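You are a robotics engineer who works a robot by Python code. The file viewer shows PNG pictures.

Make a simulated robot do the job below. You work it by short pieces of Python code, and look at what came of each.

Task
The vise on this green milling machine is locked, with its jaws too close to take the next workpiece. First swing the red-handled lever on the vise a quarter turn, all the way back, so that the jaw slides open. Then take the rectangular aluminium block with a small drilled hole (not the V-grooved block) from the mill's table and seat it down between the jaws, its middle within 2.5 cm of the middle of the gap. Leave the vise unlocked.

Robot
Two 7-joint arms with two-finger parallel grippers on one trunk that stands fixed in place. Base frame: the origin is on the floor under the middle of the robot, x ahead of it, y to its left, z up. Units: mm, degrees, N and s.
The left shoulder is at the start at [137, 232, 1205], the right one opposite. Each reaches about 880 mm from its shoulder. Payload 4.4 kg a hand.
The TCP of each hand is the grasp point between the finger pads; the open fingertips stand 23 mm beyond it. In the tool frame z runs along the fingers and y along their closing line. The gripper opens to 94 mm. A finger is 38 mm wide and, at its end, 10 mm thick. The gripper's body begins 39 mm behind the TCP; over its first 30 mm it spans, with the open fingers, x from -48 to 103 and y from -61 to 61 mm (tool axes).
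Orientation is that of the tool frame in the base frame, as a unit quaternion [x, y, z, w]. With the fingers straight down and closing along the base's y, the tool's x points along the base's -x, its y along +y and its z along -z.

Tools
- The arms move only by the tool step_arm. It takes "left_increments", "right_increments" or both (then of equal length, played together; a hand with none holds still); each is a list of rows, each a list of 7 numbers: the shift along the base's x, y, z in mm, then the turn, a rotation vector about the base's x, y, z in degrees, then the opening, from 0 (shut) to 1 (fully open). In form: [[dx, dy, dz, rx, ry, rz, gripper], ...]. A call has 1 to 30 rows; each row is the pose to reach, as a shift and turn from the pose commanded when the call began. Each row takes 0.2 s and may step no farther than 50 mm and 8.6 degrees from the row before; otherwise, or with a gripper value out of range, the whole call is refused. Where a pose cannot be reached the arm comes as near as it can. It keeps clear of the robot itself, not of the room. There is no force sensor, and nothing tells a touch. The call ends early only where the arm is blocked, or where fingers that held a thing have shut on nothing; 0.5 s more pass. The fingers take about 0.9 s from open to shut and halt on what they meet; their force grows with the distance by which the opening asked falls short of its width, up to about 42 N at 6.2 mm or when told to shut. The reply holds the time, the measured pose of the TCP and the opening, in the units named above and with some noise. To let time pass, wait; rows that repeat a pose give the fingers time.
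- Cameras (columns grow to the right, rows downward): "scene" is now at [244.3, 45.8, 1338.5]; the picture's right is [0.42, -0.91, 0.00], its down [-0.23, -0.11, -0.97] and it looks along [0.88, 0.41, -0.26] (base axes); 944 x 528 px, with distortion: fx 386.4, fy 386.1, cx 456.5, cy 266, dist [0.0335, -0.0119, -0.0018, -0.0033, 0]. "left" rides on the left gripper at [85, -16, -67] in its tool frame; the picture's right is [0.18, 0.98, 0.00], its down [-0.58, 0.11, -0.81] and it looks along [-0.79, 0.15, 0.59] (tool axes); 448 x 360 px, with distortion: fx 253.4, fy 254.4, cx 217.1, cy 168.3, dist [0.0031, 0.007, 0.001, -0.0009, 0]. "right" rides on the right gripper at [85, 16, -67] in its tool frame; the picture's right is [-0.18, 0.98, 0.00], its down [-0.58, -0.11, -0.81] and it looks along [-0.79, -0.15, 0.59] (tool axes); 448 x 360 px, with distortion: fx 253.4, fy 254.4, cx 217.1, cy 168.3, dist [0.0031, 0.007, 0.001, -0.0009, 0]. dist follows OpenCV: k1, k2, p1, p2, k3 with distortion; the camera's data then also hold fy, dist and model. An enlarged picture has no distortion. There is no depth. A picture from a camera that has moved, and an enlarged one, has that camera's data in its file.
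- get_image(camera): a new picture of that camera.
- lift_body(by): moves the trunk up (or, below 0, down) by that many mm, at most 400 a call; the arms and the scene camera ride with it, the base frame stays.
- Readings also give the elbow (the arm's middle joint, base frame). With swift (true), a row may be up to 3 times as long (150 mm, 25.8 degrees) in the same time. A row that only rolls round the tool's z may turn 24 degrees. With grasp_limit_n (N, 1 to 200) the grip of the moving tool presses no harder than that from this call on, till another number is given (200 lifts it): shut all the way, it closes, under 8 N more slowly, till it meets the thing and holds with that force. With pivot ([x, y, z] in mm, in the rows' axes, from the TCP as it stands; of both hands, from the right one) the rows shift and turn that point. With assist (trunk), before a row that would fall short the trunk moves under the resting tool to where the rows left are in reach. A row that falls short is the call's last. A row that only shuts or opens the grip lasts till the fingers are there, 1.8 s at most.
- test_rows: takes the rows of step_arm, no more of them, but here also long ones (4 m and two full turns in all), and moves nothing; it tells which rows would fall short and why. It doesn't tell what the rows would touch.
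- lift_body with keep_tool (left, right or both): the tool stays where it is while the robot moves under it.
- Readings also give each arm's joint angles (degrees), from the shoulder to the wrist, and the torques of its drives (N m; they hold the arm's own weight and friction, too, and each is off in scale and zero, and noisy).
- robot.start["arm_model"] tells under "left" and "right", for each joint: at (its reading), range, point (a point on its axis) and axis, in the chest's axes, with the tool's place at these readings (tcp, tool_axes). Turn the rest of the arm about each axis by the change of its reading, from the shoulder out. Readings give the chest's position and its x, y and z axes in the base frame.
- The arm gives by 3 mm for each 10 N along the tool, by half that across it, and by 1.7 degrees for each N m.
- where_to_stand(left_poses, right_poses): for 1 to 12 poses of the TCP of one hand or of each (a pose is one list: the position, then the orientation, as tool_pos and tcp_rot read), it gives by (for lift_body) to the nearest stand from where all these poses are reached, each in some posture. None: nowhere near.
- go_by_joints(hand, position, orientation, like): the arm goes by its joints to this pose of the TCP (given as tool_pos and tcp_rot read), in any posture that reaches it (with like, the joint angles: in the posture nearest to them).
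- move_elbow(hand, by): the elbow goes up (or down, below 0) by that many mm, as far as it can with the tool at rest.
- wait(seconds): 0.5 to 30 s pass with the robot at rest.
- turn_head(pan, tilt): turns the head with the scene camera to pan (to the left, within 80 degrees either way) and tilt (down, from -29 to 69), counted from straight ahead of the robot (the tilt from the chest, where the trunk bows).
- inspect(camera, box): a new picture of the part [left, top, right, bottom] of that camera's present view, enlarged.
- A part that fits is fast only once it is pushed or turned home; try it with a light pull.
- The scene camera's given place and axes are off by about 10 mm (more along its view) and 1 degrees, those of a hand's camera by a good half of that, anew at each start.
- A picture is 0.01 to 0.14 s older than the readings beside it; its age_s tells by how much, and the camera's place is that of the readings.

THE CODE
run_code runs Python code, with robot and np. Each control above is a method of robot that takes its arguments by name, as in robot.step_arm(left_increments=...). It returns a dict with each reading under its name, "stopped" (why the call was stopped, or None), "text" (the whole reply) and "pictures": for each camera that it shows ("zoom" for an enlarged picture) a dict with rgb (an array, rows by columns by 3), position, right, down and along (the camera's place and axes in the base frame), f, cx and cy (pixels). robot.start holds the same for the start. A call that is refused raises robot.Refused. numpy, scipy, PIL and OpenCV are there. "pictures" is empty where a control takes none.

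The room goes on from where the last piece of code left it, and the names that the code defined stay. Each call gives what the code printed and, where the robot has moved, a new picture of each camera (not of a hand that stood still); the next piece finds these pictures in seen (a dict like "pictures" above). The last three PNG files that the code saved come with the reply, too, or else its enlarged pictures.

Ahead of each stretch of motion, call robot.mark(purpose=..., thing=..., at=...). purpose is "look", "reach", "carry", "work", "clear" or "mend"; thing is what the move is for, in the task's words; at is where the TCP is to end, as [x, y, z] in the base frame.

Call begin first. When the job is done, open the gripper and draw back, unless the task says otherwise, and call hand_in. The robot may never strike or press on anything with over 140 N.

Request:
begin()

```text
The code runs in /workdir/runs/start0.
t: 0.0
left_tool_pos: [506.5, 335.6, 1422.1]
left_tcp_rot: [-0.001, 1.0, 0.0, 0.0]
left_finger_gap: 93.9
left_joint angles: [160.5, 87.2, -105.6, 93.5, -51.7, 115.2, -139.4]
left_joint torques: [18.41, -7.81, 11.58, -7.65, -0.24, -0.2, -0.26]
left_elbow: [260.6, 516.0, 1417.1]
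right_tool_pos: [457.4, -27.6, 1443.0]
right_tcp_rot: [0.0, 1.0, 0.001, 0.0]
right_finger_gap: 94.0
right_joint angles: [140.2, 50.3, -61.5, 90.1, -48.1, 115.2, -93.5]
right_joint torques: [16.56, 4.42, 7.43, -6.22, 0.22, -0.13, 0.32]
right_elbow: [418.0, -329.0, 1438.8]
trunk travel left (down, up): [-181.0, 207.0]
chest position: [99.5, -1.1, 1173.1]
chest axes: [[0.9631, 0.0002, -0.2692], [-0.0002, 1.0, 0.0], [0.2692, 0.0001, 0.9631]]
head pan, tilt: [25.1, 14.8]
at 0 s; pictures: scene, right, left
```

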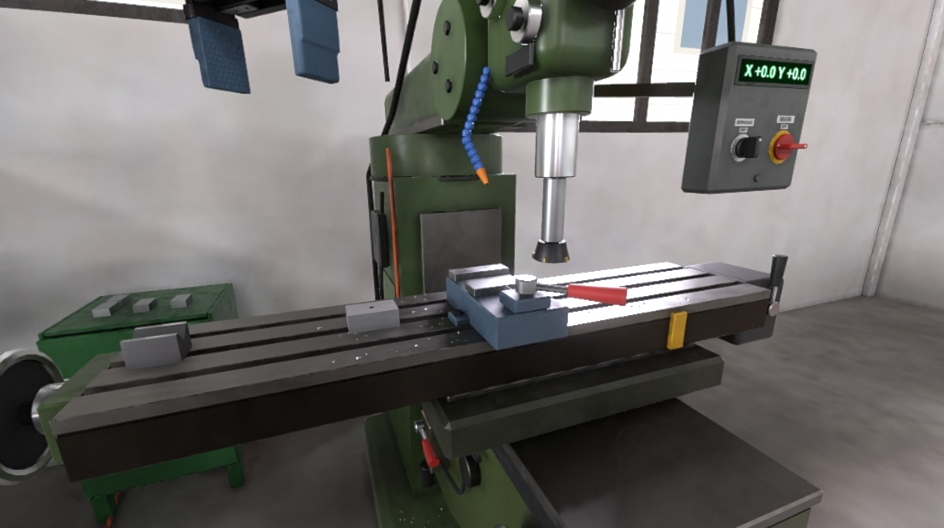

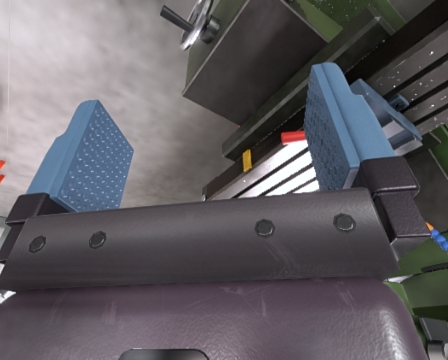

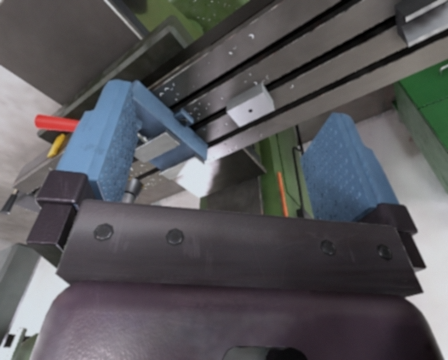

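```python
import json
S=robot.start
print(S.keys())
for k,v in S['pictures'].items():
    print(k,{a:(b if a!='rgb' else b.shape) for a,b in v.items()})
print(S['arm_model'])
z1=robot.inspect(camera='scene',box=[430,230,650,360])
z2=robot.inspect(camera='scene',box=[320,270,480,360])
z3=robot.inspect(camera='left',box=[20,40,300,240])
for z in (z1,z2,z3):
    print({a:(b if a!='rgb' else b.shape) for a,b in z['pictures']['zoom'].items()})
```

```text
dict_keys(['stopped', 'text', 't', 'left_tool_pos', 'left_tcp_rot', 'left_finger_gap', 'left_joint angles', 'left_joint torques', 'left_elbow', 'right_tool_pos', 'right_tcp_rot', 'right_finger_gap', 'right_joint angles', 'right_joint torques', 'right_elbow', 'trunk travel left (down, up)', 'chest position', 'chest axes', 'head pan, tilt', 'pictures', 'arm_model'])
scene {'position': array([ 244.3,   45.8, 1338.5]), 'right': array([ 0.4237, -0.9058,  0.    ]), 'down': array([-0.2314, -0.1083, -0.9668]), 'along': array([ 0.8757,  0.4097, -0.2555]), 'f': 386.4, 'cx': 456.5, 'cy': 266.0, 'fy': 386.1, 'dist': array([ 0.0335, -0.0119, -0.0018, -0.0033,  0.    ]), 'model': 'radial', 'age_s': 0.022, 'rgb': (528, 944, 3)}
right {'position': array([ 372.7,  -12.8, 1510.8]), 'right': array([0.185 , 0.9827, 0.0013]), 'down': array([ 0.5811, -0.1105,  0.8063]), 'along': array([ 0.7925, -0.1484, -0.5915]), 'f': 253.4, 'cx': 217.1, 'cy': 168.3, 'fy': 254.4, 'dist': array([ 0.0031,  0.007 ,  0.001 , -0.0009,  0.    ]), 'model': 'radial', 'age_s': 0.036, 'rgb': (360, 448, 3)}
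left {'position': array([ 422.6,  321.1, 1489.4]), 'right': array([-0.186 ,  0.9826, -0.0029]), 'down': array([0.5806, 0.1122, 0.8064]), 'along': array([ 0.7926,  0.1482, -0.5914]), 'f': 253.4, 'cx': 217.1, 'cy': 168.3, 'fy': 254.4, 'dist': array([ 0.0031,  0.007 ,  0.001 , -0.0009,  0.    ]), 'model': 'radial', 'age_s': 0.038, 'rgb': (360, 448, 3)}
{'left': {'at': [160.54, 87.17, -105.62, 93.53, -51.7, 115.16, -139.35], 'range': [[-66.0, 170.0], [-23.0, 147.0], [-147.0, 147.0], [2.0, 144.0], [-164.0, 164.0], [-115.0, 115.0], [-172.0, 172.0]], 'point': [[20.0, 170.8, 0.0], [27.3, 232.2, 40.6], [40.1, 322.3, 106.4], [87.6, 515.5, 280.0], [152.8, 474.6, 365.5], [281.4, 336.2, 505.3], [296.2, 336.2, 452.3]], 'axis': [[0.0, -0.9553, -0.2955], [-0.9429, -0.0985, 0.3183], [-0.1141, -0.8022, -0.5861], [0.8238, 0.2533, -0.5071], [-0.5472, 0.5889, -0.5947], [0.6267, 0.7593, 0.1753], [-0.2695, 0.0001, 0.963]], 'slides': [False, False, False, False, False, False, False], 'tcp': [325.1, 336.2, 349.3], 'tool_axes': [[-0.963, -0.0009, -0.2695], [-0.0008, 1.0, -0.0004], [0.2695, -0.0001, -0.963]]}, 'right': {'at': [140.22, 50.33, -61.5, 90.11, -48.14, 115.16, -93.55], 'range': [[-66.0, 170.0], [-23.0, 147.0], [-147.0, 147.0], [2.0, 144.0], [-164.0, 164.0], [-115.0, 115.0], [-172.0, 172.0]], 'point': [[20.0, -170.8, 0.0], [34.0, -233.4, 36.9], [94.2, -270.7, 124.1], [232.7, -329.1, 341.1], [243.0, -239.7, 412.8], [228.9, -27.5, 512.7], [243.7, -27.4, 459.8]], 'axis': [[0.0, -0.9553, 0.2955], [0.7685, -0.1891, -0.6113], [0.5358, -0.3321, 0.7763], [-0.8423, -0.2747, 0.4638], [-0.0603, 0.903, 0.4253], [-0.961, 0.0627, -0.2692], [0.2698, 0.0007, -0.9629]], 'slides': [False, False, False, False, False, False, False], 'tcp': [272.6, -27.3, 356.7], 'tool_axes': [[-0.9629, 0.0007, -0.2698], [0.0005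, 1.0, 0.0009], [0.2698, 0.0007, -0.9629]]}}
{'position': array([ 244.3,   45.8, 1338.5]), 'right': array([ 0.4237, -0.9058,  0.    ]), 'down': array([-0.2314, -0.1083, -0.9668]), 'along': array([ 0.8757,  0.4097, -0.2555]), 'f': 1554.2, 'cx': 137.0, 'cy': 144.6, 'age_s': 0.022, 'rgb': (523, 944, 3)}
{'position': array([ 244.3,   45.8, 1338.5]), 'right': array([ 0.4237, -0.9058,  0.    ]), 'down': array([-0.2314, -0.1083, -0.9668]), 'along': array([ 0.8757,  0.4097, -0.2555]), 'f': 2243.8, 'cx': 796.9, 'cy': -23.2, 'age_s': 0.022, 'rgb': (523, 944, 3)}
{'position': array([ 422.6,  321.1, 1489.4]), 'right': array([-0.186 ,  0.9826, -0.0029]), 'down': array([0.5806, 0.1122, 0.8064]), 'along': array([ 0.7926,  0.1482, -0.5914]), 'f': 407.3, 'cx': 314.6, 'cy': 224.5, 'age_s': 0.038, 'rgb': (358, 448, 3)}
at 0 s; pictures: 002_zoom.png, 003_zoom.png, 004_zoom.png
```

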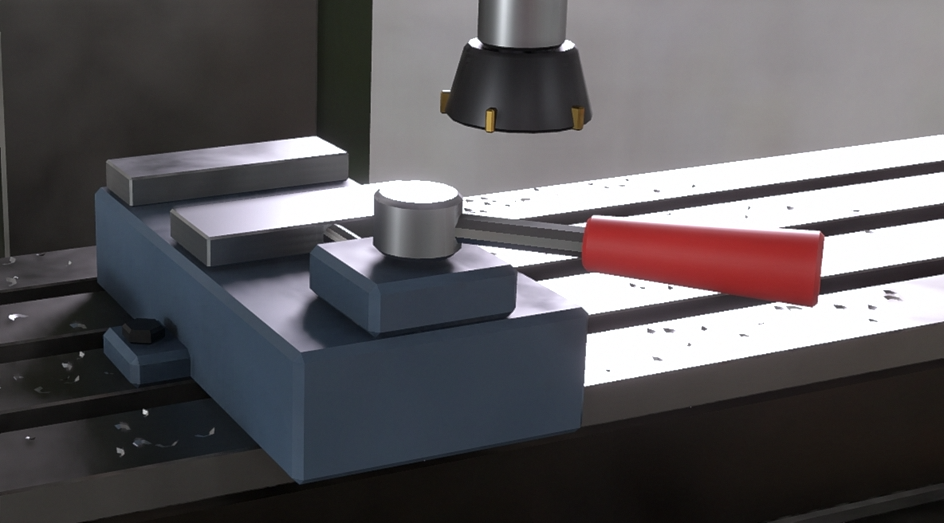

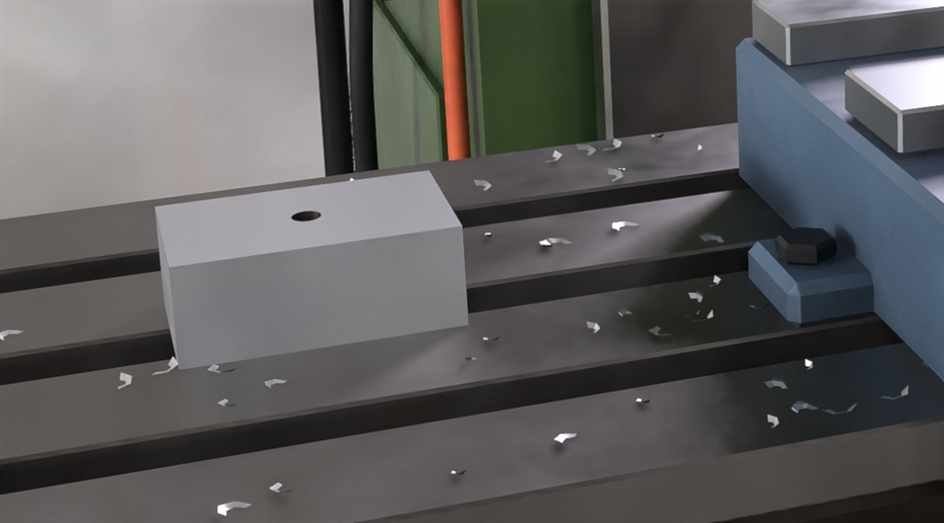

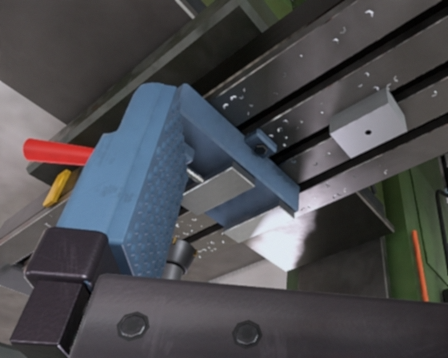

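```python
from PIL import Image
import cv2
def ray(p,u,v):
    if 'dist' in p and p.get('dist') is not None:
        K=np.array([[p['f'],0,p['cx']],[0,p.get('fy',p['f']),p['cy']],[0,0,1]])
        x,y=cv2.undistortPoints(np.array([[[u,v]]],float),K,np.array(p['dist'],float))[0,0]
    else:
        x=(u-p['cx'])/p['f'];y=(v-p['cy'])/p['f']
    d=np.array(p['along'])+x*np.array(p['right'])+y*np.array(p['down'])
    return np.array(p['position'],float),d/np.linalg.norm(d)
def tri(*rs):
    A=np.zeros((3,3));b=np.zeros(3)
    for o,d in rs:
        M=np.eye(3)-np.outer(d,d);A+=M;b+=M@o
    X=np.linalg.solve(A,b)
    return X,[round(float(np.linalg.norm(np.cross(X-o,d))),1) for o,d in rs]
def onz(p,u,v,z):
    o,d=ray(p,u,v);return o+d*(z-o[2])/d[2]
def proj(p,X):
    q=np.array(X,float)-p['position'];c=np.array([q@p['right'],q@p['down'],q@p['along']])
    if 'dist' in p and p.get('dist') is not None:
        K=np.array([[p['f'],0,p['cx']],[0,p.get('fy',p['f']),p['cy']],[0,0,1]])
        return cv2.projectPoints(c[None],np.zeros(3),np.zeros(3),K,np.array(p['dist'],float))[0][0,0]
    return np.array([p['cx']+p['f']*c[0]/c[2],p['cy']+p['f']*c[1]/c[2]])
def save(p,name,s=2):
    im=Image.fromarray(p['rgb']);im.resize((im.width*s,im.height*s),Image.LANCZOS).save(name)
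np.set_printoptions(precision=1,suppress=True)
Z1=z1['pictures']['zoom'];Z2=z2['pictures']['zoom']
L1=robot.inspect(camera='left',box=[210,70,290,134])['pictures']['zoom']
L2=robot.inspect(camera='left',box=[110,70,235,170])['pictures']['zoom']
R1=robot.inspect(camera='right',box=[260,50,440,195])['pictures']['zoom']
save(L1,'L1.png');save(L2,'L2.png');save(R1,'R1.png')
```

```text
at 0 s; pictures: L1.png, L2.png, R1.png
```

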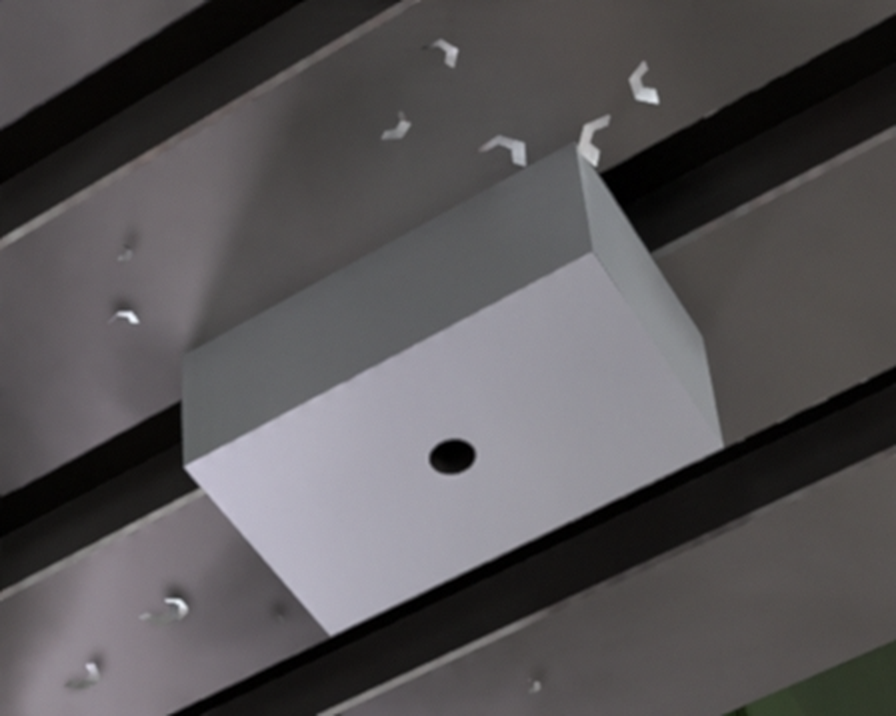

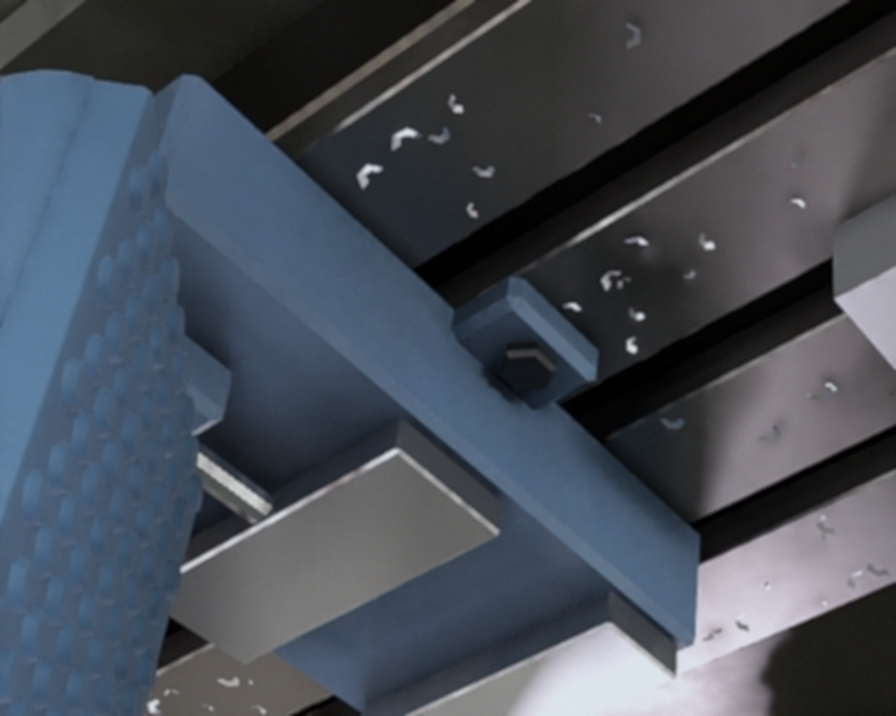

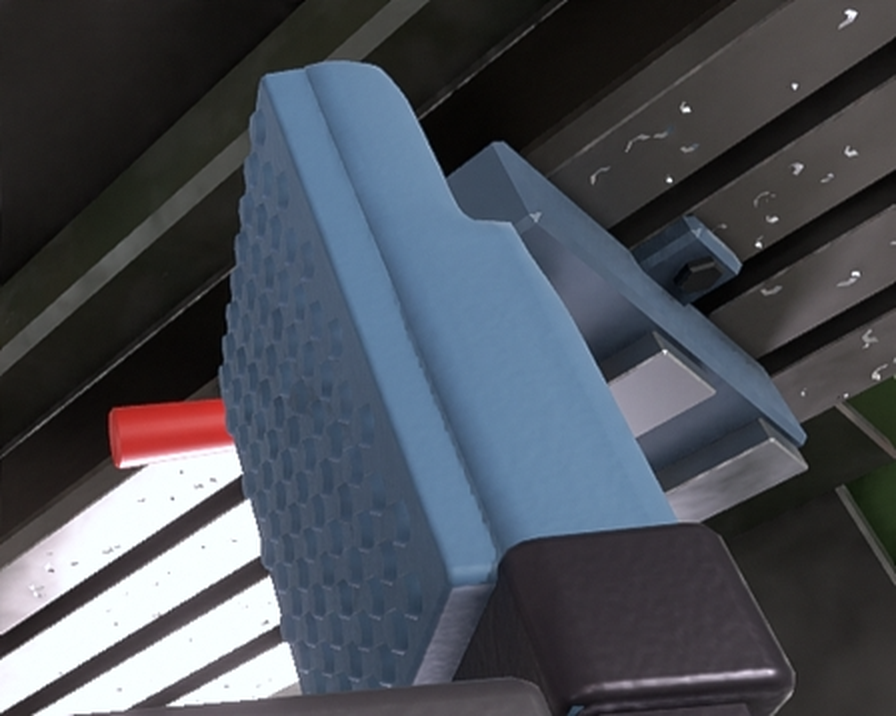

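```python
Z3=z3['pictures']['zoom']
def h(p,u,v): return ray(p,(u+.5)/2-.5,(v+.5)/2-.5)
pts={
'hole':[ray(Z2,306,216),h(L1,452,456)],
'b_top_FL':[ray(Z2,170,266),h(L1,593,252)],
'b_top_FR':[ray(Z2,462,226),h(L1,185,467)],
'b_top_BL':[ray(Z2,155,207),h(L1,723,446)],
'b_top_BR':[ray(Z2,429,171),h(L1,331,635)],
'b_bot_FL':[ray(Z2,180,368),h(L1,577,145)],
'b_bot_FR':[ray(Z2,467,324),h(L1,184,353)],
'mj_FL':[ray(Z1,209,238),h(L2,398,450),h(R1,664,350)],
'mj_BL':[ray(Z1,172,210),h(L2,498,532),h(R1,714,390)],
'fj_FL':[ray(Z1,131,178),h(L2,610,622),h(R1,768,438)],
'fj_BL':[ray(Z1,107,160),h(L2,675,675),h(R1,806,466)],
'mj_FL_bot':[ray(Z1,210,266),h(L2,402,421),h(R1,657,331)],
'vise_bot_FL':[ray(Z1,301,484),h(L2,190,75),h(R1,499,142)],
'vise_top_FL':[ray(Z1,302,352),h(R1,535,217)],
'bolt':[ray(Z1,142,324),h(L2,525,370),h(R1,700,277)],
'tip':[ray(Z1,818,268),ray(Z3,26,149),h(R1,116,437)],
}
P={}
for k,r in pts.items():
    P[k],e=tri(*r);print(k,P[k],e)
```

```text
hole [ 748.2  446.4 1097.8] [3.7, 3.7]
b_top_FL [ 700.9  457.  1097.9] [3.1, 3.1]
b_top_FR [ 760.3  399.9 1097.6] [4.2, 4.2]
b_top_BL [ 736.9  493.5 1097.3] [3.4, 3.4]
b_top_BR [ 796.5  436.3 1097.2] [4.5, 4.5]
b_bot_FL [ 702.9  458.2 1065.7] [3.3, 3.3]
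b_bot_FR [ 760.4  400.  1066.4] [4.6, 4.6]
mj_FL [ 803.   280.2 1130.7] [9.4, 6.8, 10.0]
mj_BL [ 832.3  310.  1130.7] [9.4, 6.9, 10.0]
fj_FL [ 869.7  347.1 1130.4] [9.7, 7.2, 10.0]
fj_BL [ 892.3  371.1 1131.1] [9.6, 7.1, 9.5]
mj_FL_bot [ 802.6  280.3 1119.5] [9.2, 6.6, 9.4]
vise_bot_FL [ 736.4  216.7 1066.3] [8.9, 6.5, 9.7]
vise_top_FL [ 700.6  197.4 1140.7] [1.8, 1.8]
bolt [ 808.   312.8 1086.5] [8.9, 6.6, 10.0]
tip [ 792.4   53.  1152.7] [11.8, 8.8, 11.6]
at 0 s; pictures: none, as the robot has not moved
```

```python
SF=robot.inspect(camera='scene',box=[170,0,360,106])['pictures']['zoom']
SS=robot.inspect(camera='scene',box=[330,0,830,280])['pictures']['zoom']
SV=robot.inspect(camera='scene',box=[480,250,640,340])['pictures']['zoom']
save(SF,'SF.png',1);save(SS,'SS.png',1);save(SV,'SV.png',1)
```

```text
at 0 s; pictures: SF.png, SS.png, SV.png
```

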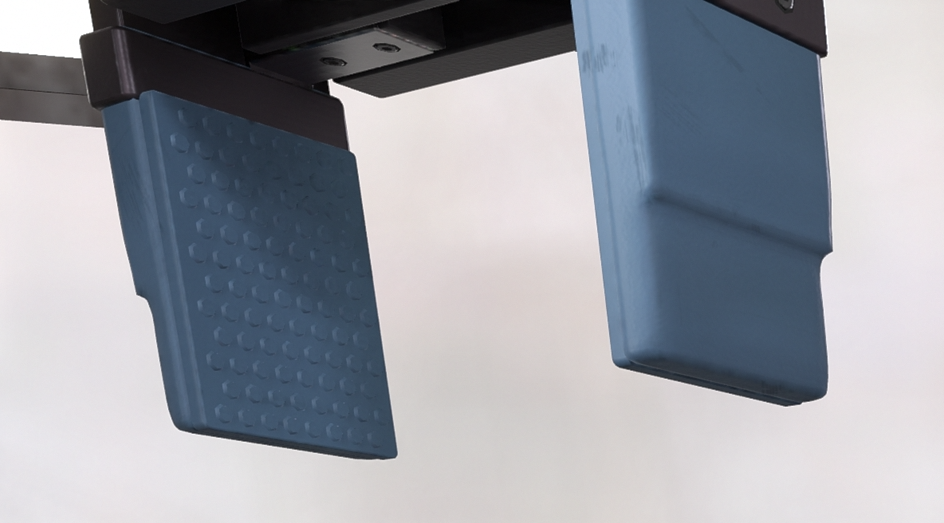

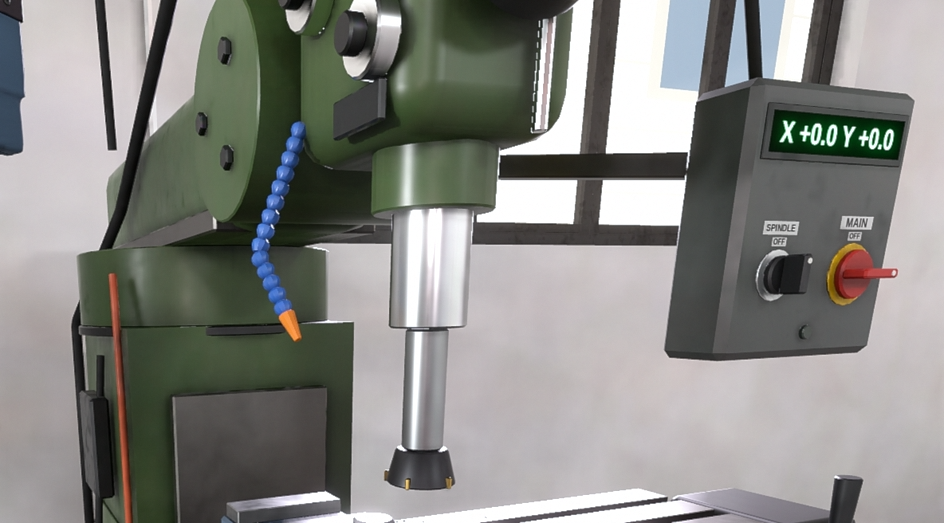

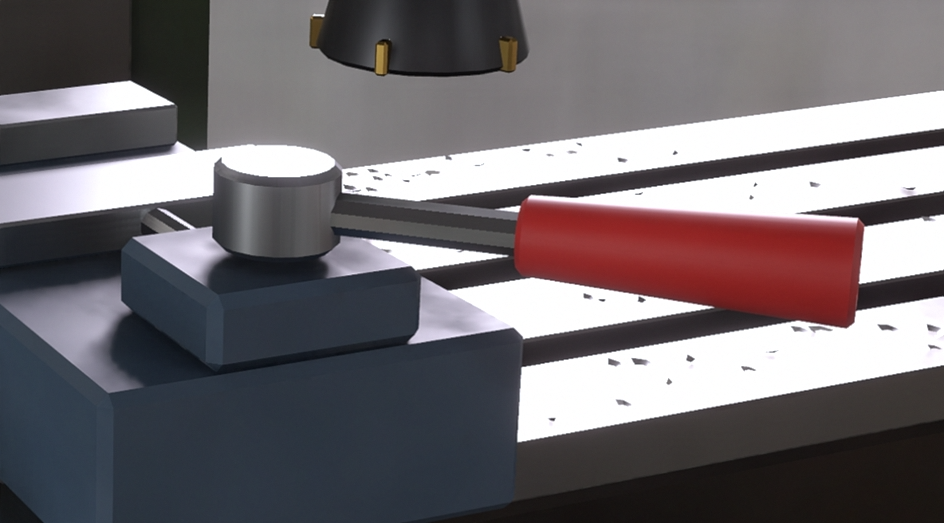

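```python
LFa=robot.inspect(camera='left',box=[20,70,190,206])['pictures']['zoom']
LFb=robot.inspect(camera='left',box=[270,100,420,220])['pictures']['zoom']
LV=robot.inspect(camera='left',box=[358,0,448,72])['pictures']['zoom']
save(LFa,'LFa.png');save(LFb,'LFb.png');save(LV,'LV.png')
```

```text
at 0 s; pictures: LFa.png, LFb.png, LV.png
```

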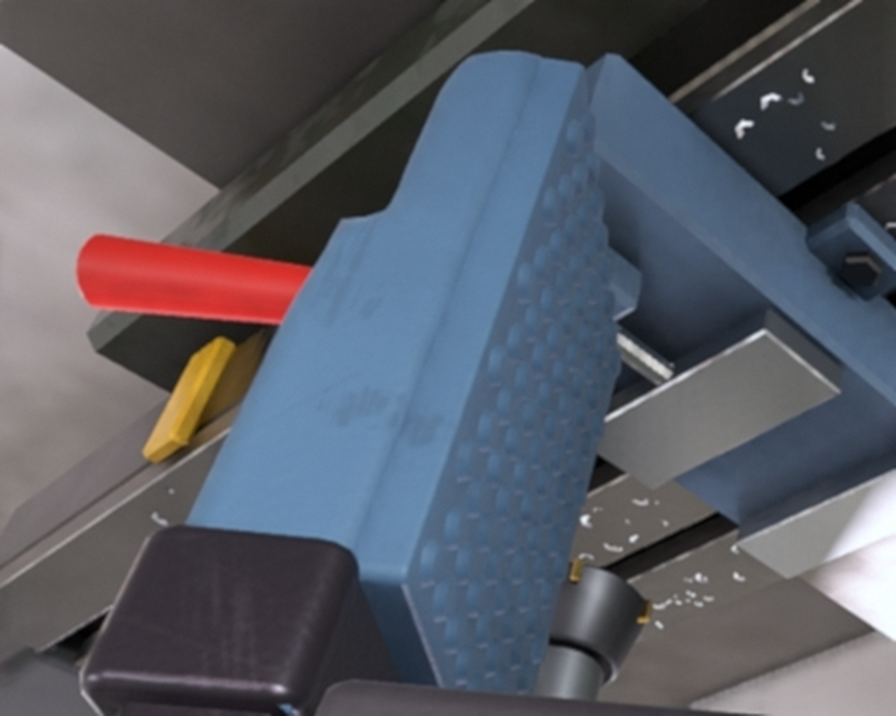

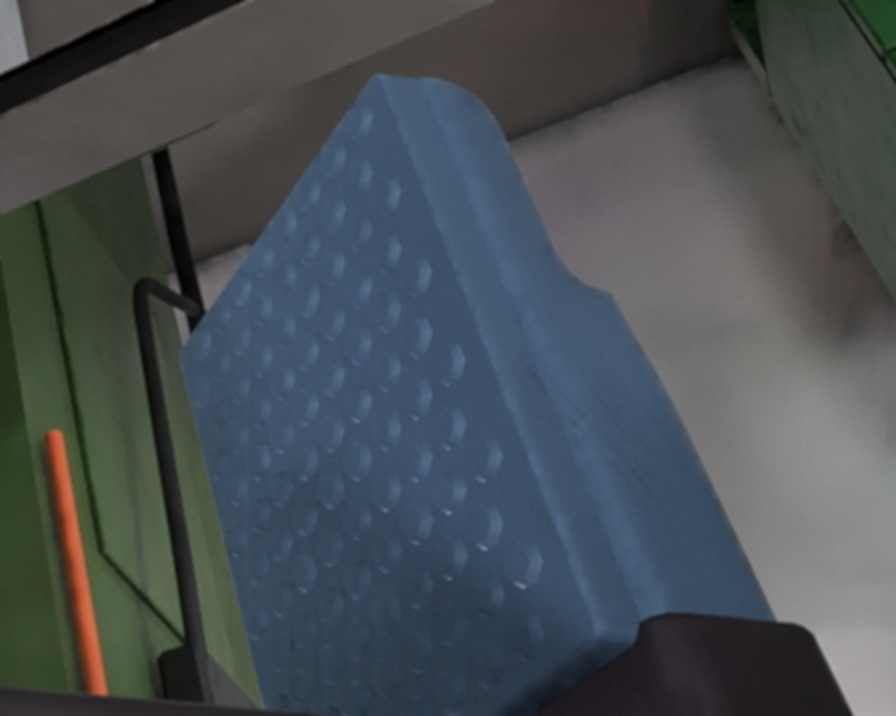

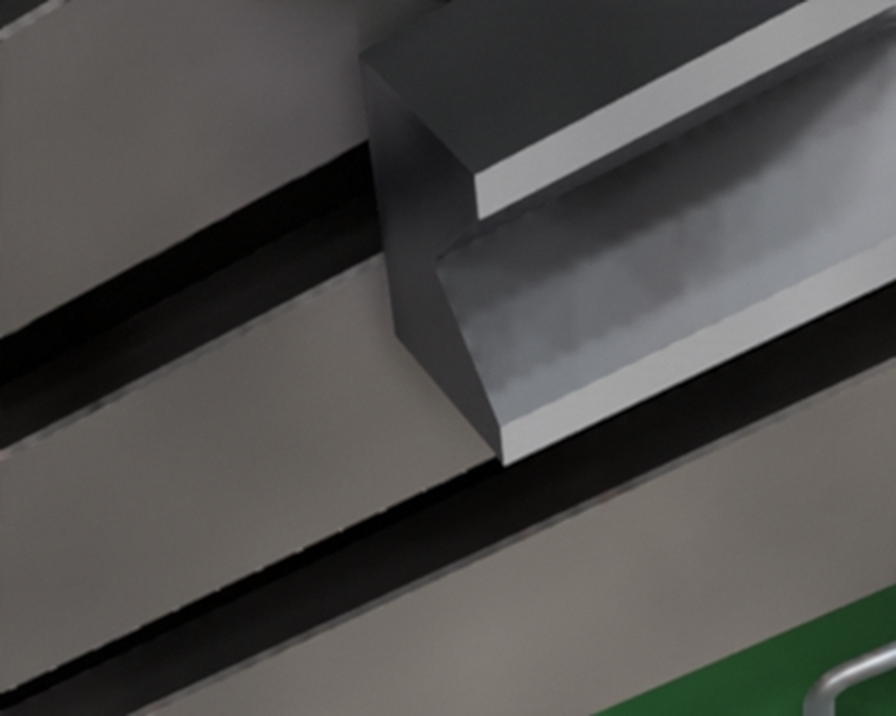

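```python
RFa=robot.inspect(camera='right',box=[10,90,170,218])['pictures']['zoom']
RN=robot.inspect(camera='right',box=[368,200,448,264])['pictures']['zoom']
RT=robot.inspect(camera='right',box=[170,85,320,205])['pictures']['zoom']
save(RFa,'RFa.png');save(RN,'RN.png');save(RT,'RT.png')
```

```text
at 0 s; pictures: RFa.png, RN.png, RT.png
```

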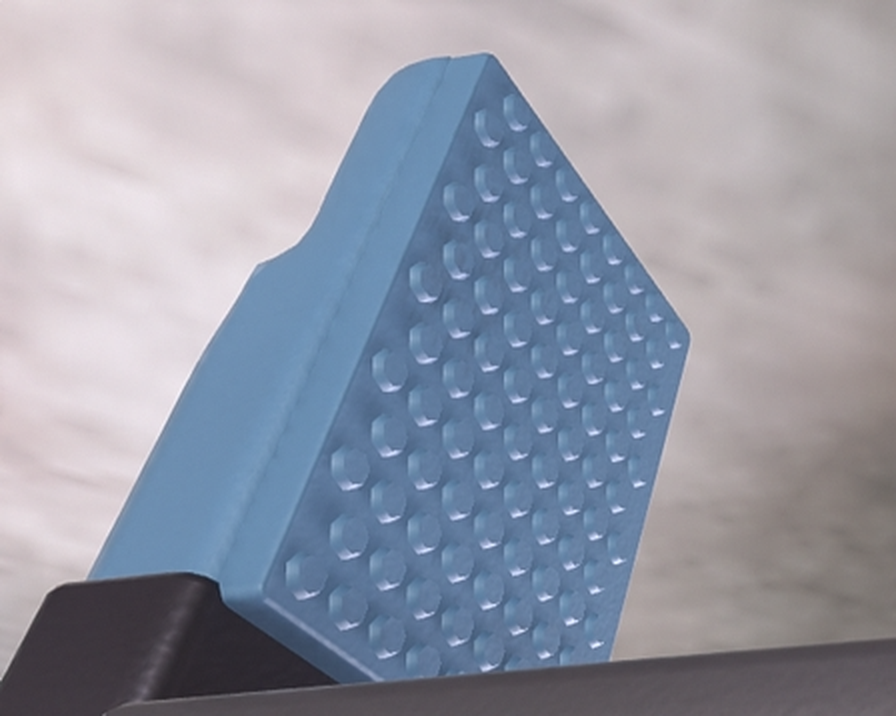

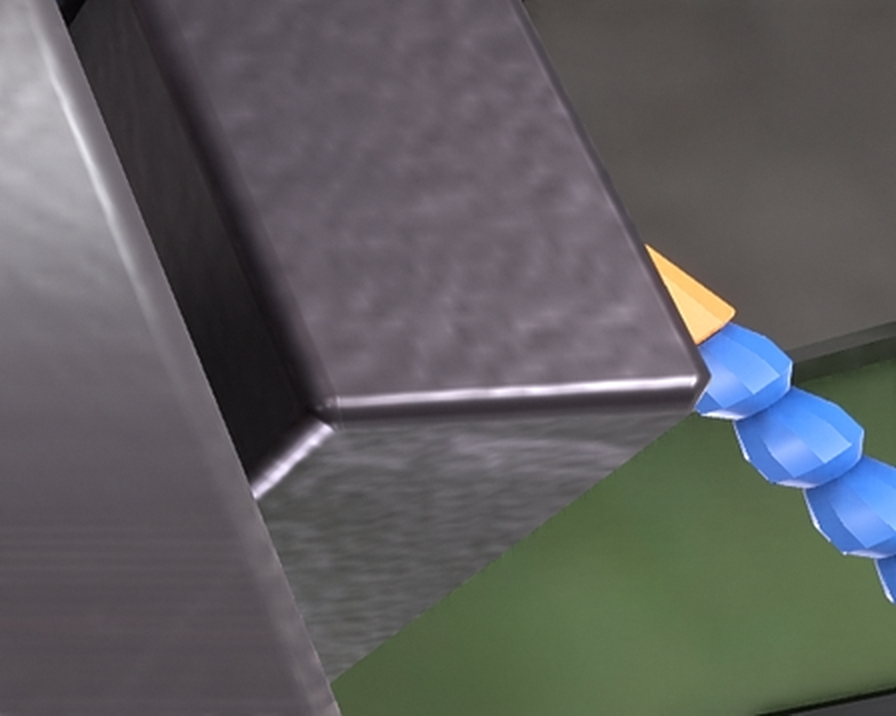

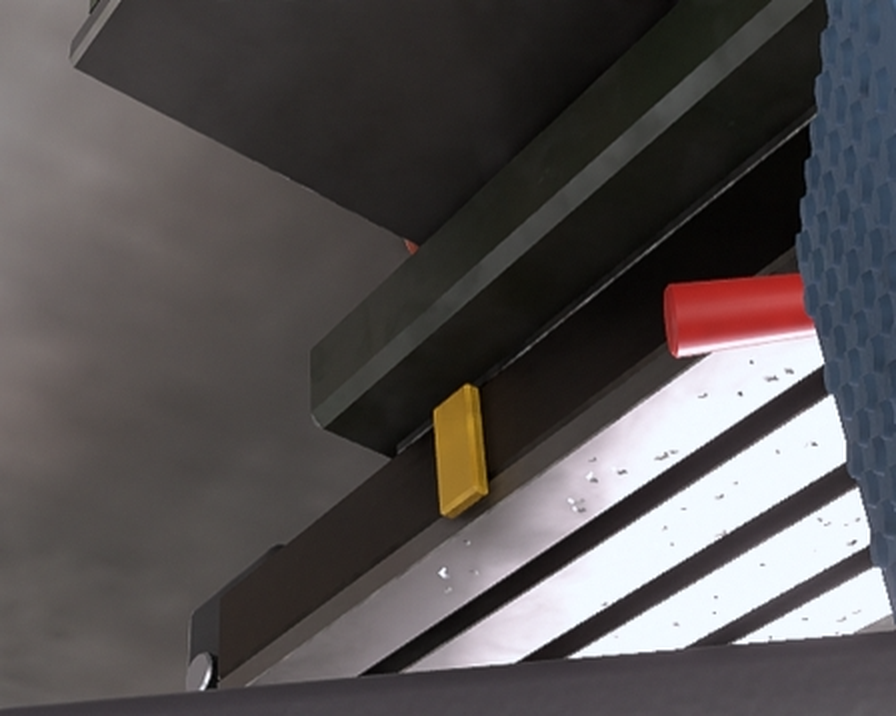

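```python
SA=robot.inspect(camera='scene',box=[80,300,240,390])['pictures']['zoom']
SB=robot.inspect(camera='scene',box=[610,280,790,400])['pictures']['zoom']
SC=robot.inspect(camera='scene',box=[425,255,585,355])['pictures']['zoom']
save(SA,'SA.png',1);save(SB,'SB.png',1);save(SC,'SC.png',1)
```

```text
at 0 s; pictures: SA.png, SB.png, SC.png
```

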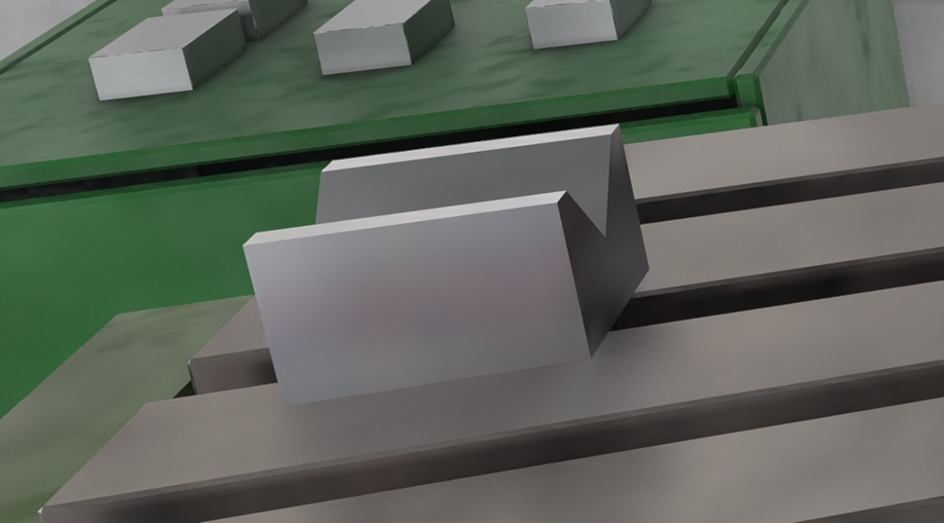

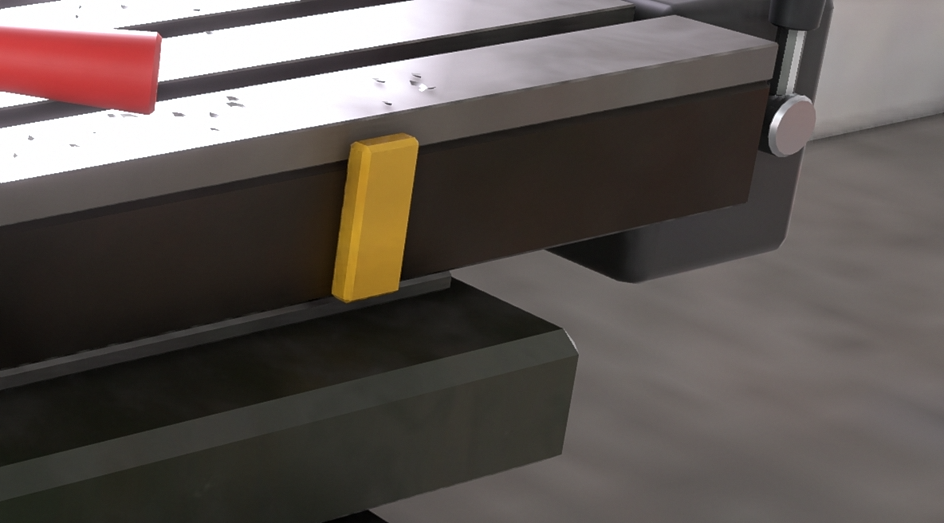

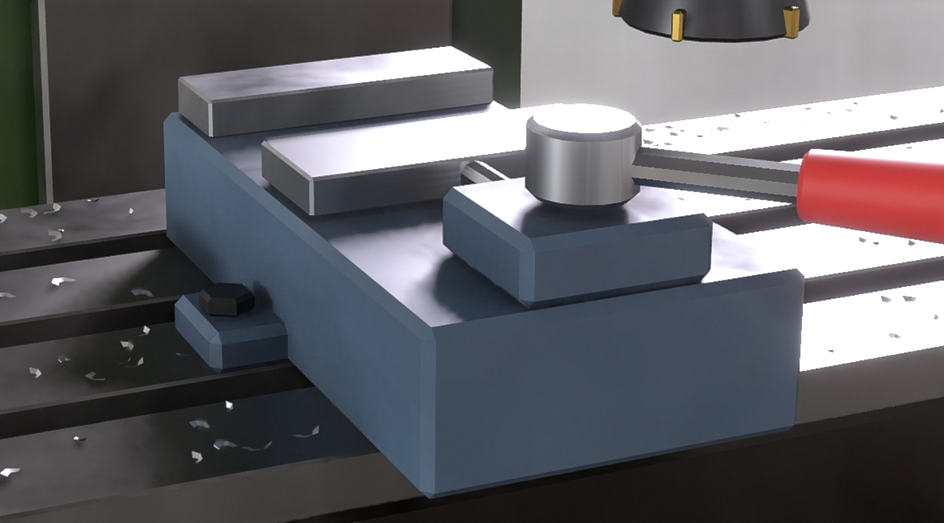

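```python
from scipy.spatial.transform import Rotation as Rot
from scipy.optimize import least_squares
def H(p,u,v,s=2): return (p,(u+.5)/s-.5,(v+.5)/s-.5)
for p in (Z1,Z2,SF,SS,SV,SA,SB,SC,S['pictures']['scene']): p['cam']='scene'
for p in (Z3,L1,L2,LFa,LFb,LV,S['pictures']['left']): p['cam']='left'
for p in (R1,RFa,RN,RT,S['pictures']['right']): p['cam']='right'
OFF={c:np.zeros(6) for c in ('scene','left','right')}
def cor(p,off=None):
    o=(off or OFF)[p['cam']]
    M=np.array([p['right'],p['down'],p['along']]).T
    q=dict(p);q['position']=np.array(p['position'])+M@o[:3]
    M2=M@Rot.from_rotvec(np.radians(o[3:])).as_matrix()
    q['right'],q['down'],q['along']=M2.T
    return q
obs={
'hole':[(Z2,306,216),H(L1,452,456)],
'b_top_FL':[(Z2,170,266),H(L1,593,252)],
'b_top_FR':[(Z2,462,226),H(L1,185,467)],
'b_top_BL':[(Z2,155,207),H(L1,723,446)],
'b_top_BR':[(Z2,429,171),H(L1,331,635)],
'b_bot_FL':[(Z2,180,368),H(L1,577,145)],
'b_bot_FR':[(Z2,467,324),H(L1,184,353)],
'mj_FL':[(SC,312,178),H(L2,398,450),H(R1,664,350)],
'mj_BL':[(SC,263,142),H(L2,498,532),H(R1,714,390)],
'fj_FL':[(SC,212,101),H(L2,610,622),H(R1,768,438)],
'fj_BL':[(SC,179,78),H(L2,675,675),H(R1,806,466)],
'fj_FR':[(SC,492,68),H(LFa,738,543)],
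'fj_BR':[(SC,450,47),H(LFa,787,578)],
'mj_FL_bot':[(SC,312,215),H(L2,402,421),H(R1,657,331)],
'vise_bot_FL':[(SC,429,497),H(L2,190,75),H(R1,499,142)],
'bolt':[(SC,227,290),H(L2,525,373),H(R1,700,277)],
'tip':[(SV,855,272),H(LFa,94,271),H(RT,673,321)],
'v1':[(SA,558,204),H(LV,475,174)],
'v2':[(SA,566,191),H(LV,480,219)],
'v3':[(SA,619,124),H(LV,504,464)],
'v4':[(SA,591,358),H(LV,361,57)],
'v5':[(SA,649,268),H(LV,396,335)],
'v6':[(SA,604,236),H(LV,437,261)],
'sad':[(SB,562,329),H(RT,326,428),H(LFa,98,351)],
'knob':[(SB,794,126),H(RT,199,673)],
'noz':[(SS,287,313),H(RN,712,325)],
}
def Tm(r,hand): return np.array(r[hand+'_tool_pos'],float),Rot.from_quat(r[hand+'_tcp_rot']).as_matrix()
TL=Tm(S,'left');TR=Tm(S,'right')
fobs=[(TL,(1,1,1),(SF,208,433)),(TL,(-1,1,1),(SF,396,457)),(TL,(1,1,0),(SF,156,94)),(TL,(-1,1,0),(SF,355,154)),(TL,(1,-1,1),(SF,613,364)),(TL,(-1,-1,1),(SF,787,405)),
(TL,(1,1,1),H(LFb,379,76)),(TL,(-1,1,1),H(LFb,182,355)),(TL,(1,1,0),H(LFb,598,638)),(TL,(1,-1,1),H(LFa,584,68)),(TL,(1,-1,0),H(LFa,406,585)),
(TR,(1,-1,1),H(RFa,490,55)),(TR,(-1,-1,1),H(RFa,690,338)),(TR,(1,-1,0),H(RFa,260,595)),(TR,(1,1,1),H(R1,262,77)),(TR,(1,1,0),H(R1,450,580))]
samez=[['hole','b_top_FL','b_top_FR','b_top_BL','b_top_BR'],['b_bot_FL','b_bot_FR','v4','v5','vise_bot_FL'],['mj_FL','mj_BL','fj_FL','fj_BL','fj_FR','fj_BR'],['v1','v2','v3']]
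cams=['scene','left','right']
def rerr(q,X,u,v):
    o,d=ray(q,u,v);e=(X-o)/np.linalg.norm(X-o)-d
    return e*np.linalg.norm(X-o)
def BA(verbose=True):
    global OFF,P
    names=list(obs)
    X0=np.array([tri(*[ray(cor(p),u,v) for p,u,v in obs[n]])[0] for n in names])
    x0=np.r_[np.concatenate([OFF[c] for c in cams]),[18.5,47.5,22.5,-22],X0.ravel()]
    def f(x):
        off={c:x[6*i:6*i+6] for i,c in enumerate(cams)}
        w,g,t,b=x[18:22];X=dict(zip(names,x[22:].reshape(-1,3)))
        r=[off['scene']/[7,7,12,.7,.7,.7],off['left']/[4,4,6,.45,.45,.45],off['right']/[4,4,6,.45,.45,.45],[(w-18.5)/.7,(g-47.5)/.5,(t-22.5)/.5]]
        cache={}
        def C(p):
            if id(p) not in cache: cache[id(p)]=cor(p,off)
            return cache[id(p)]
        for n in names:
            for p,u,v in obs[n]: r.append(rerr(C(p),X[n],u,v)/0.6)
        for (tp,tR),(sx,sy,sz),(p,u,v) in fobs:
            r.append(rerr(C(p),tp+tR@np.array([sx*w,sy*g,t if sz else b]),u,v)/(0.8 if p['cam']=='scene' else 0.5))
        for gr in samez:
            z=np.array([X[n][2] for n in gr]);r.append((z-z.mean())/0.4)
        return np.concatenate(r)
    s=least_squares(f,x0,loss='soft_l1')
    OFF={c:s.x[6*i:6*i+6] for i,c in enumerate(cams)}
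    P=dict(zip(names,s.x[22:].reshape(-1,3)))
    print('cost',s.cost,{c:np.round(o,2).tolist() for c,o in OFF.items()},s.x[18:22])
    if verbose:
        for n in names: print(n,P[n],[round(float(np.linalg.norm(rerr(cor(p),P[n],u,v))),1) for p,u,v in obs[n]])
    return s
s=BA()
```

```text
cost 19.787559400590904 {'scene': [1.98, 0.26, 10.14, -0.06, -0.63, 1.13], 'left': [-5.96, -0.49, -9.35, 0.23, -0.67, 0.37], 'right': [5.49, 3.0, -2.02, -0.48, 0.2, 0.0]} [ 18.4  47.4  22.5 -28.3]
hole [ 730.5  433.2 1110.7] [0.2, 0.2]
b_top_FL [ 685.6  443.9 1110.7] [0.2, 0.1]
b_top_FR [ 741.2  387.9 1110.6] [0.2, 0.1]
b_top_BL [ 720.1  478.8 1110.7] [0.1, 0.1]
b_top_BR [ 776.   422.8 1110.6] [0.2, 0.1]
b_bot_FL [ 685.6  444.1 1081.6] [0.3, 0.1]
b_bot_FR [ 739.9  387.8 1081.7] [0.2, 0.2]
mj_FL [ 787.   274.5 1143.5] [0.4, 0.2, 0.4]
mj_BL [ 815.5  303.4 1143.5] [0.2, 0.1, 0.4]
fj_FL [ 851.8  338.9 1143.4] [0.4, 0.8, 0.7]
fj_BL [ 874.5  362.7 1143.5] [0.2, 0.5, 0.4]
fj_FR [ 926.9  263.7 1143.5] [0.3, 0.4]
fj_BR [ 950.5  286.9 1143.6] [0.4, 0.5]
mj_FL_bot [ 786.3  274.6 1132.8] [0.5, 0.2, 0.6]
vise_bot_FL [ 721.2  213.6 1081.8] [0.2, 0.8, 0.9]
bolt [ 792.1  306.1 1101.1] [0.2, 0.4, 0.7]
tip [ 777.    55.7 1163.1] [0.7, 0.2, 0.4]
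v1 [ 526.9  593.2 1121. ] [0.1, 0.1]
v2 [ 531.8  598.4 1121.1] [0.1, 0.1]
v3 [ 561.9  628.4 1121.1] [0.1, 0.1]
v4 [ 527.2  594.1 1081.6] [0.2, 0.1]
v5 [ 561.8  628.5 1081.7] [0.2, 0.1]
v6 [ 544.2  611.2 1101.8] [0.0, 0.0]
sad [1032.7 -102.6  987.1] [0.5, 0.2, 0.2]
knob [1226.5 -219.  1024.7] [0.1, 0.1]
noz [ 902.2  310.4 1324.8] [1.2, 1.1]
at 0 s; pictures: none, as the robot has not moved
```

```python
d=P['fj_FR']-P['fj_FL']+P['fj_BR']-P['fj_BL'];print('ang',np.degrees(np.arctan2(d[1],d[0])))
d=P['fj_BL']-P['mj_FL'];print('ang v',np.degrees(np.arctan2(d[1],d[0])))
a=np.radians(-44.9);U=np.array([np.cos(a),np.sin(a),0]);V=np.array([-np.sin(a),np.cos(a),0]);W=np.array([0,0,1.])
M=np.array([U,V,W])
def m(X): return M@X
def mb(x): return M.T@np.array(x,float)
def onpl(p,u,v,n,c):
    o,d=ray(cor(p),u,v);return o+d*(c-o@n)/(d@n)
for k in P: print(k,m(P[k]))
uc=(m(P['fj_FL'])[0]+m(P['fj_FR'])[0])/2
hub=onpl(SV,277,162,U,uc);print('hubtop',hub,m(hub))
for nm,(u,v) in dict(rod0=(338,214),red0=(522,236),tip=(855,272)).items():
    X=onpl(SV,u,v,W,P['tip'][2]);print(nm,X,m(X),np.linalg.norm((X-hub)[:2]),np.degrees(np.arctan2(*(X-hub)[[1,0]])))
for nm,(u,v) in dict(FL=(429,328),FR=(800,270)).items():
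    X=onpl(SC,u,v,W,1132.6);print('vise top',nm,X,m(X))
for a_ in [(316,30),(382,57),(508,53)]:
    for b_ in [(645,612),(576,571)]:
        X,e=tri(ray(cor(SV),*a_),ray(cor(LFa),*H(LFa,*b_)[1:]));print(a_,b_,X,m(X),e)
X,e=tri(ray(cor(Z1),522,42),ray(cor(LFa),*H(LFa,570,668)[1:]));print('cutter top',X,m(X),e)
```

```text
ang -44.978164590186736
ang v 45.232594789141736
hole [ 211.7  822.5 1110.7]
b_top_FL [ 172.3  798.3 1110.7]
b_top_FR [ 251.2  798.  1110.6]
b_top_BL [ 172.1  847.4 1110.7]
b_top_BR [ 251.2  847.3 1110.6]
b_bot_FL [ 172.2  798.5 1081.6]
b_bot_FR [ 250.4  797.  1081.7]
mj_FL [ 363.7  749.9 1143.5]
mj_BL [ 363.5  790.5 1143.5]
fj_FL [ 364.1  841.3 1143.4]
fj_BL [ 363.4  874.2 1143.5]
fj_FR [ 470.4  841.1 1143.5]
fj_BR [ 470.7  874.2 1143.6]
mj_FL_bot [ 363.1  749.6 1132.8]
vise_bot_FL [ 360.1  660.4 1081.8]
bolt [ 345.   776.  1101.1]
tip [ 511.1  587.9 1163.1]
v1 [ -45.5  792.1 1121. ]
v2 [ -45.7  799.3 1121.1]
v3 [ -45.5  841.7 1121.1]
v4 [ -45.9  793.  1081.6]
v5 [ -45.7  841.8 1081.7]
v6 [ -46.   817.1 1101.8]
sad [804.  656.3 987.1]
knob [1023.3  710.6 1024.7]
noz [ 420.   856.7 1324.8]
hubtop [ 777.8  189.4 1174.1] [ 417.3  683.1 1174.1]
rod0 [ 775.9  173.2 1163.1] [ 427.3  670.4 1163.1] 16.223599304226287 -96.72952925809318
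red0 [ 775.2  129.  1163.1] [ 458.   638.6 1163.1] 60.39987843484466 -92.45893778105794
tip [ 776.8   56.4 1163.1] [ 510.4  588.3 1163.1] 132.92960404720742 -90.4436891021305
vise top FL [ 715.8  211.9 1132.6] [ 357.5  655.4 1132.6]
vise top FR [ 793.6  131.6 1132.6] [ 469.2  653.4 1132.6]
(316, 30) (645, 612) [ 956.7  225.4 1165.4] [ 518.5  835.  1165.4] [0.5, 0.5]
(316, 30) (576, 571) [ 894.6  207.2 1183.5] [ 487.4  778.2 1183.5] [4.1, 4.1]
(382, 57) (645, 612) [ 998.   216.  1144.3] [ 554.5  857.5 1144.3] [4.0, 4.0]
(382, 57) (576, 571) [ 928.5  197.5 1165.3] [ 518.2  795.3 1165.3] [0.3, 0.3]
(508, 53) (645, 612) [1052.4  195.8 1124.4] [ 607.2  881.6 1124.4] [20.5, 20.5]
(508, 53) (576, 571) [ 975.6  177.9 1147.4] [ 565.4  814.6 1147.4] [14.1, 14.1]
cutter top [ 970.9  194.8 1191.5] [ 550.2  823.3 1191.5] [1.4, 1.4]
at 0 s; pictures: none, as the robot has not moved
```

```python
from scipy.spatial.transform import Slerp
def Rt(az,t):
    a,t=np.radians([az,t])
    z=np.array([np.sin(t)*np.cos(a),np.sin(t)*np.sin(a),-np.cos(t)]);x=np.array([-np.cos(t)*np.cos(a),-np.cos(t)*np.sin(a),-np.sin(t)])
    return Rot.from_matrix(np.array([x,np.cross(z,x),z]).T)
CMD={hd:(np.array(S[hd+'_tool_pos'],float),Rot.from_quat(S[hd+'_tcp_rot'])) for hd in ('left','right')}
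def rows(hd,poses,base=None):
    p0,R0=base or CMD[hd]
    return [[*map(float,p-p0),*map(float,np.degrees((R*R0.inv()).as_rotvec())),float(g)] for p,R,g in poses]
def bez(pts,s):
    pts=[np.array(p,float) for p in pts]
    while len(pts)>1: pts=[a*(1-s)+b*s for a,b in zip(pts[:-1],pts[1:])]
    return pts[0]
def ease(s,k=0.6): return (1-k)*s+k*(0.5-0.5*np.cos(np.pi*s))
def path(p0,R0,g0,p1,R1,g1,n,via=(),k=0.6):
    sl=Slerp([0,1],Rot.concatenate([R0,R1]));out=[]
    for i in range(1,n+1):
        s=min(1,ease(i/n,k));out.append((bez([p0,*via,p1],s),sl(s),g0+(g1-g0)*s))
    return out
def chk(hd,poses):
    p,R=CMD[hd];a=b=0
    for q,Q,g in poses:
        a=max(a,np.linalg.norm(q-p));b=max(b,np.degrees((Q*R.inv()).magnitude()));p,R=q,Q
    return round(a,1),round(b,1)
hubxy=np.array([hub[0],hub[1],1163.])
def lev(ang,r=100,t=25,dz=0):
    return hubxy+r*np.array([np.cos(np.radians(ang)),np.sin(np.radians(ang)),0])+[0,0,dz],Rt(ang+180,t)
for t in (15,25,30):
    pg,Rg=lev(-90.3,t=t);pre=pg-70*Rg.apply([0,0,1])
    ps=path(*CMD['right'],1,pre,Rg,.6,8)+[(pg,Rg,.6)]+[(*lev(a_,t=t),.3) for a_ in np.linspace(-100,-182,8)]
    print(t,robot.test_rows(right_increments=rows('right',ps))['text'])
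for t in (20,25,30):
    Rb=Rt(-44.9,t)
    ps=path(*CMD['left'],1,mb([212,822,1200]),Rb,1,6)+[(mb([212,822,1125]),Rb,1),(mb([230,822,1215]),Rb,1),(mb([417,810,1215]),Rb,1),(mb([417,810,1176]),Rb,1)]
    print(t,robot.test_rows(left_increments=rows('left',ps))['text'])
LP=robot.inspect(camera='left',box=[0,230,120,360])['pictures']['zoom'];LP['cam']='left';save(LP,'LP.png')
```

```text
15 right hand would fall short: row 6, 7, 8, 9, 10, 11, 12 (row 6: joint 7 at its end (1 is at the shoulder); short by 59.0 mm and 14.0 degrees; another posture of the arm reaches the last pose; with assist the robot looks for a place from which the rows are in reach)
25 right hand would fall short: row 6, 7, 8, 9, 10, 11, 12 (row 6: joint 7 at its end (1 is at the shoulder); short by 56.0 mm and 13.0 degrees; another posture of the arm reaches the last pose; with assist the robot looks for a place from which the rows are in reach)
30 right hand would fall short: row 6, 7, 8, 9, 10, 11, 12 (row 6: joint 7 at its end (1 is at the shoulder); short by 54.0 mm and 13.0 degrees; another posture of the arm reaches the last pose; with assist the robot looks for a place from which the rows are in reach)
20 left hand would fall short: row 4, 5, 6, 7, 8, 9, 10 (row 4: joint 6, 7 at its end (1 is at the shoulder); short by 42.0 mm and 6.0 degrees; another posture of the arm reaches the last pose; with assist the robot looks for a place from which the rows are in reach)
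25 left hand would fall short: row 4, 5, 6, 7, 8, 9, 10 (row 4: joint 6, 7 at its end (1 is at the shoulder); short by 42.0 mm and 7.0 degrees; another posture of the arm reaches the last pose; with assist the robot looks for a place from which the rows are in reach)
30 left hand would fall short: row 4, 5, 6, 7, 8, 9, 10 (row 4: joint 7 at its end (1 is at the shoulder); short by 42.0 mm and 7.0 degrees; another posture of the arm reaches the last pose; with assist the robot looks for a place from which the rows are in reach)
at 0 s; pictures: scene, LP.png
```

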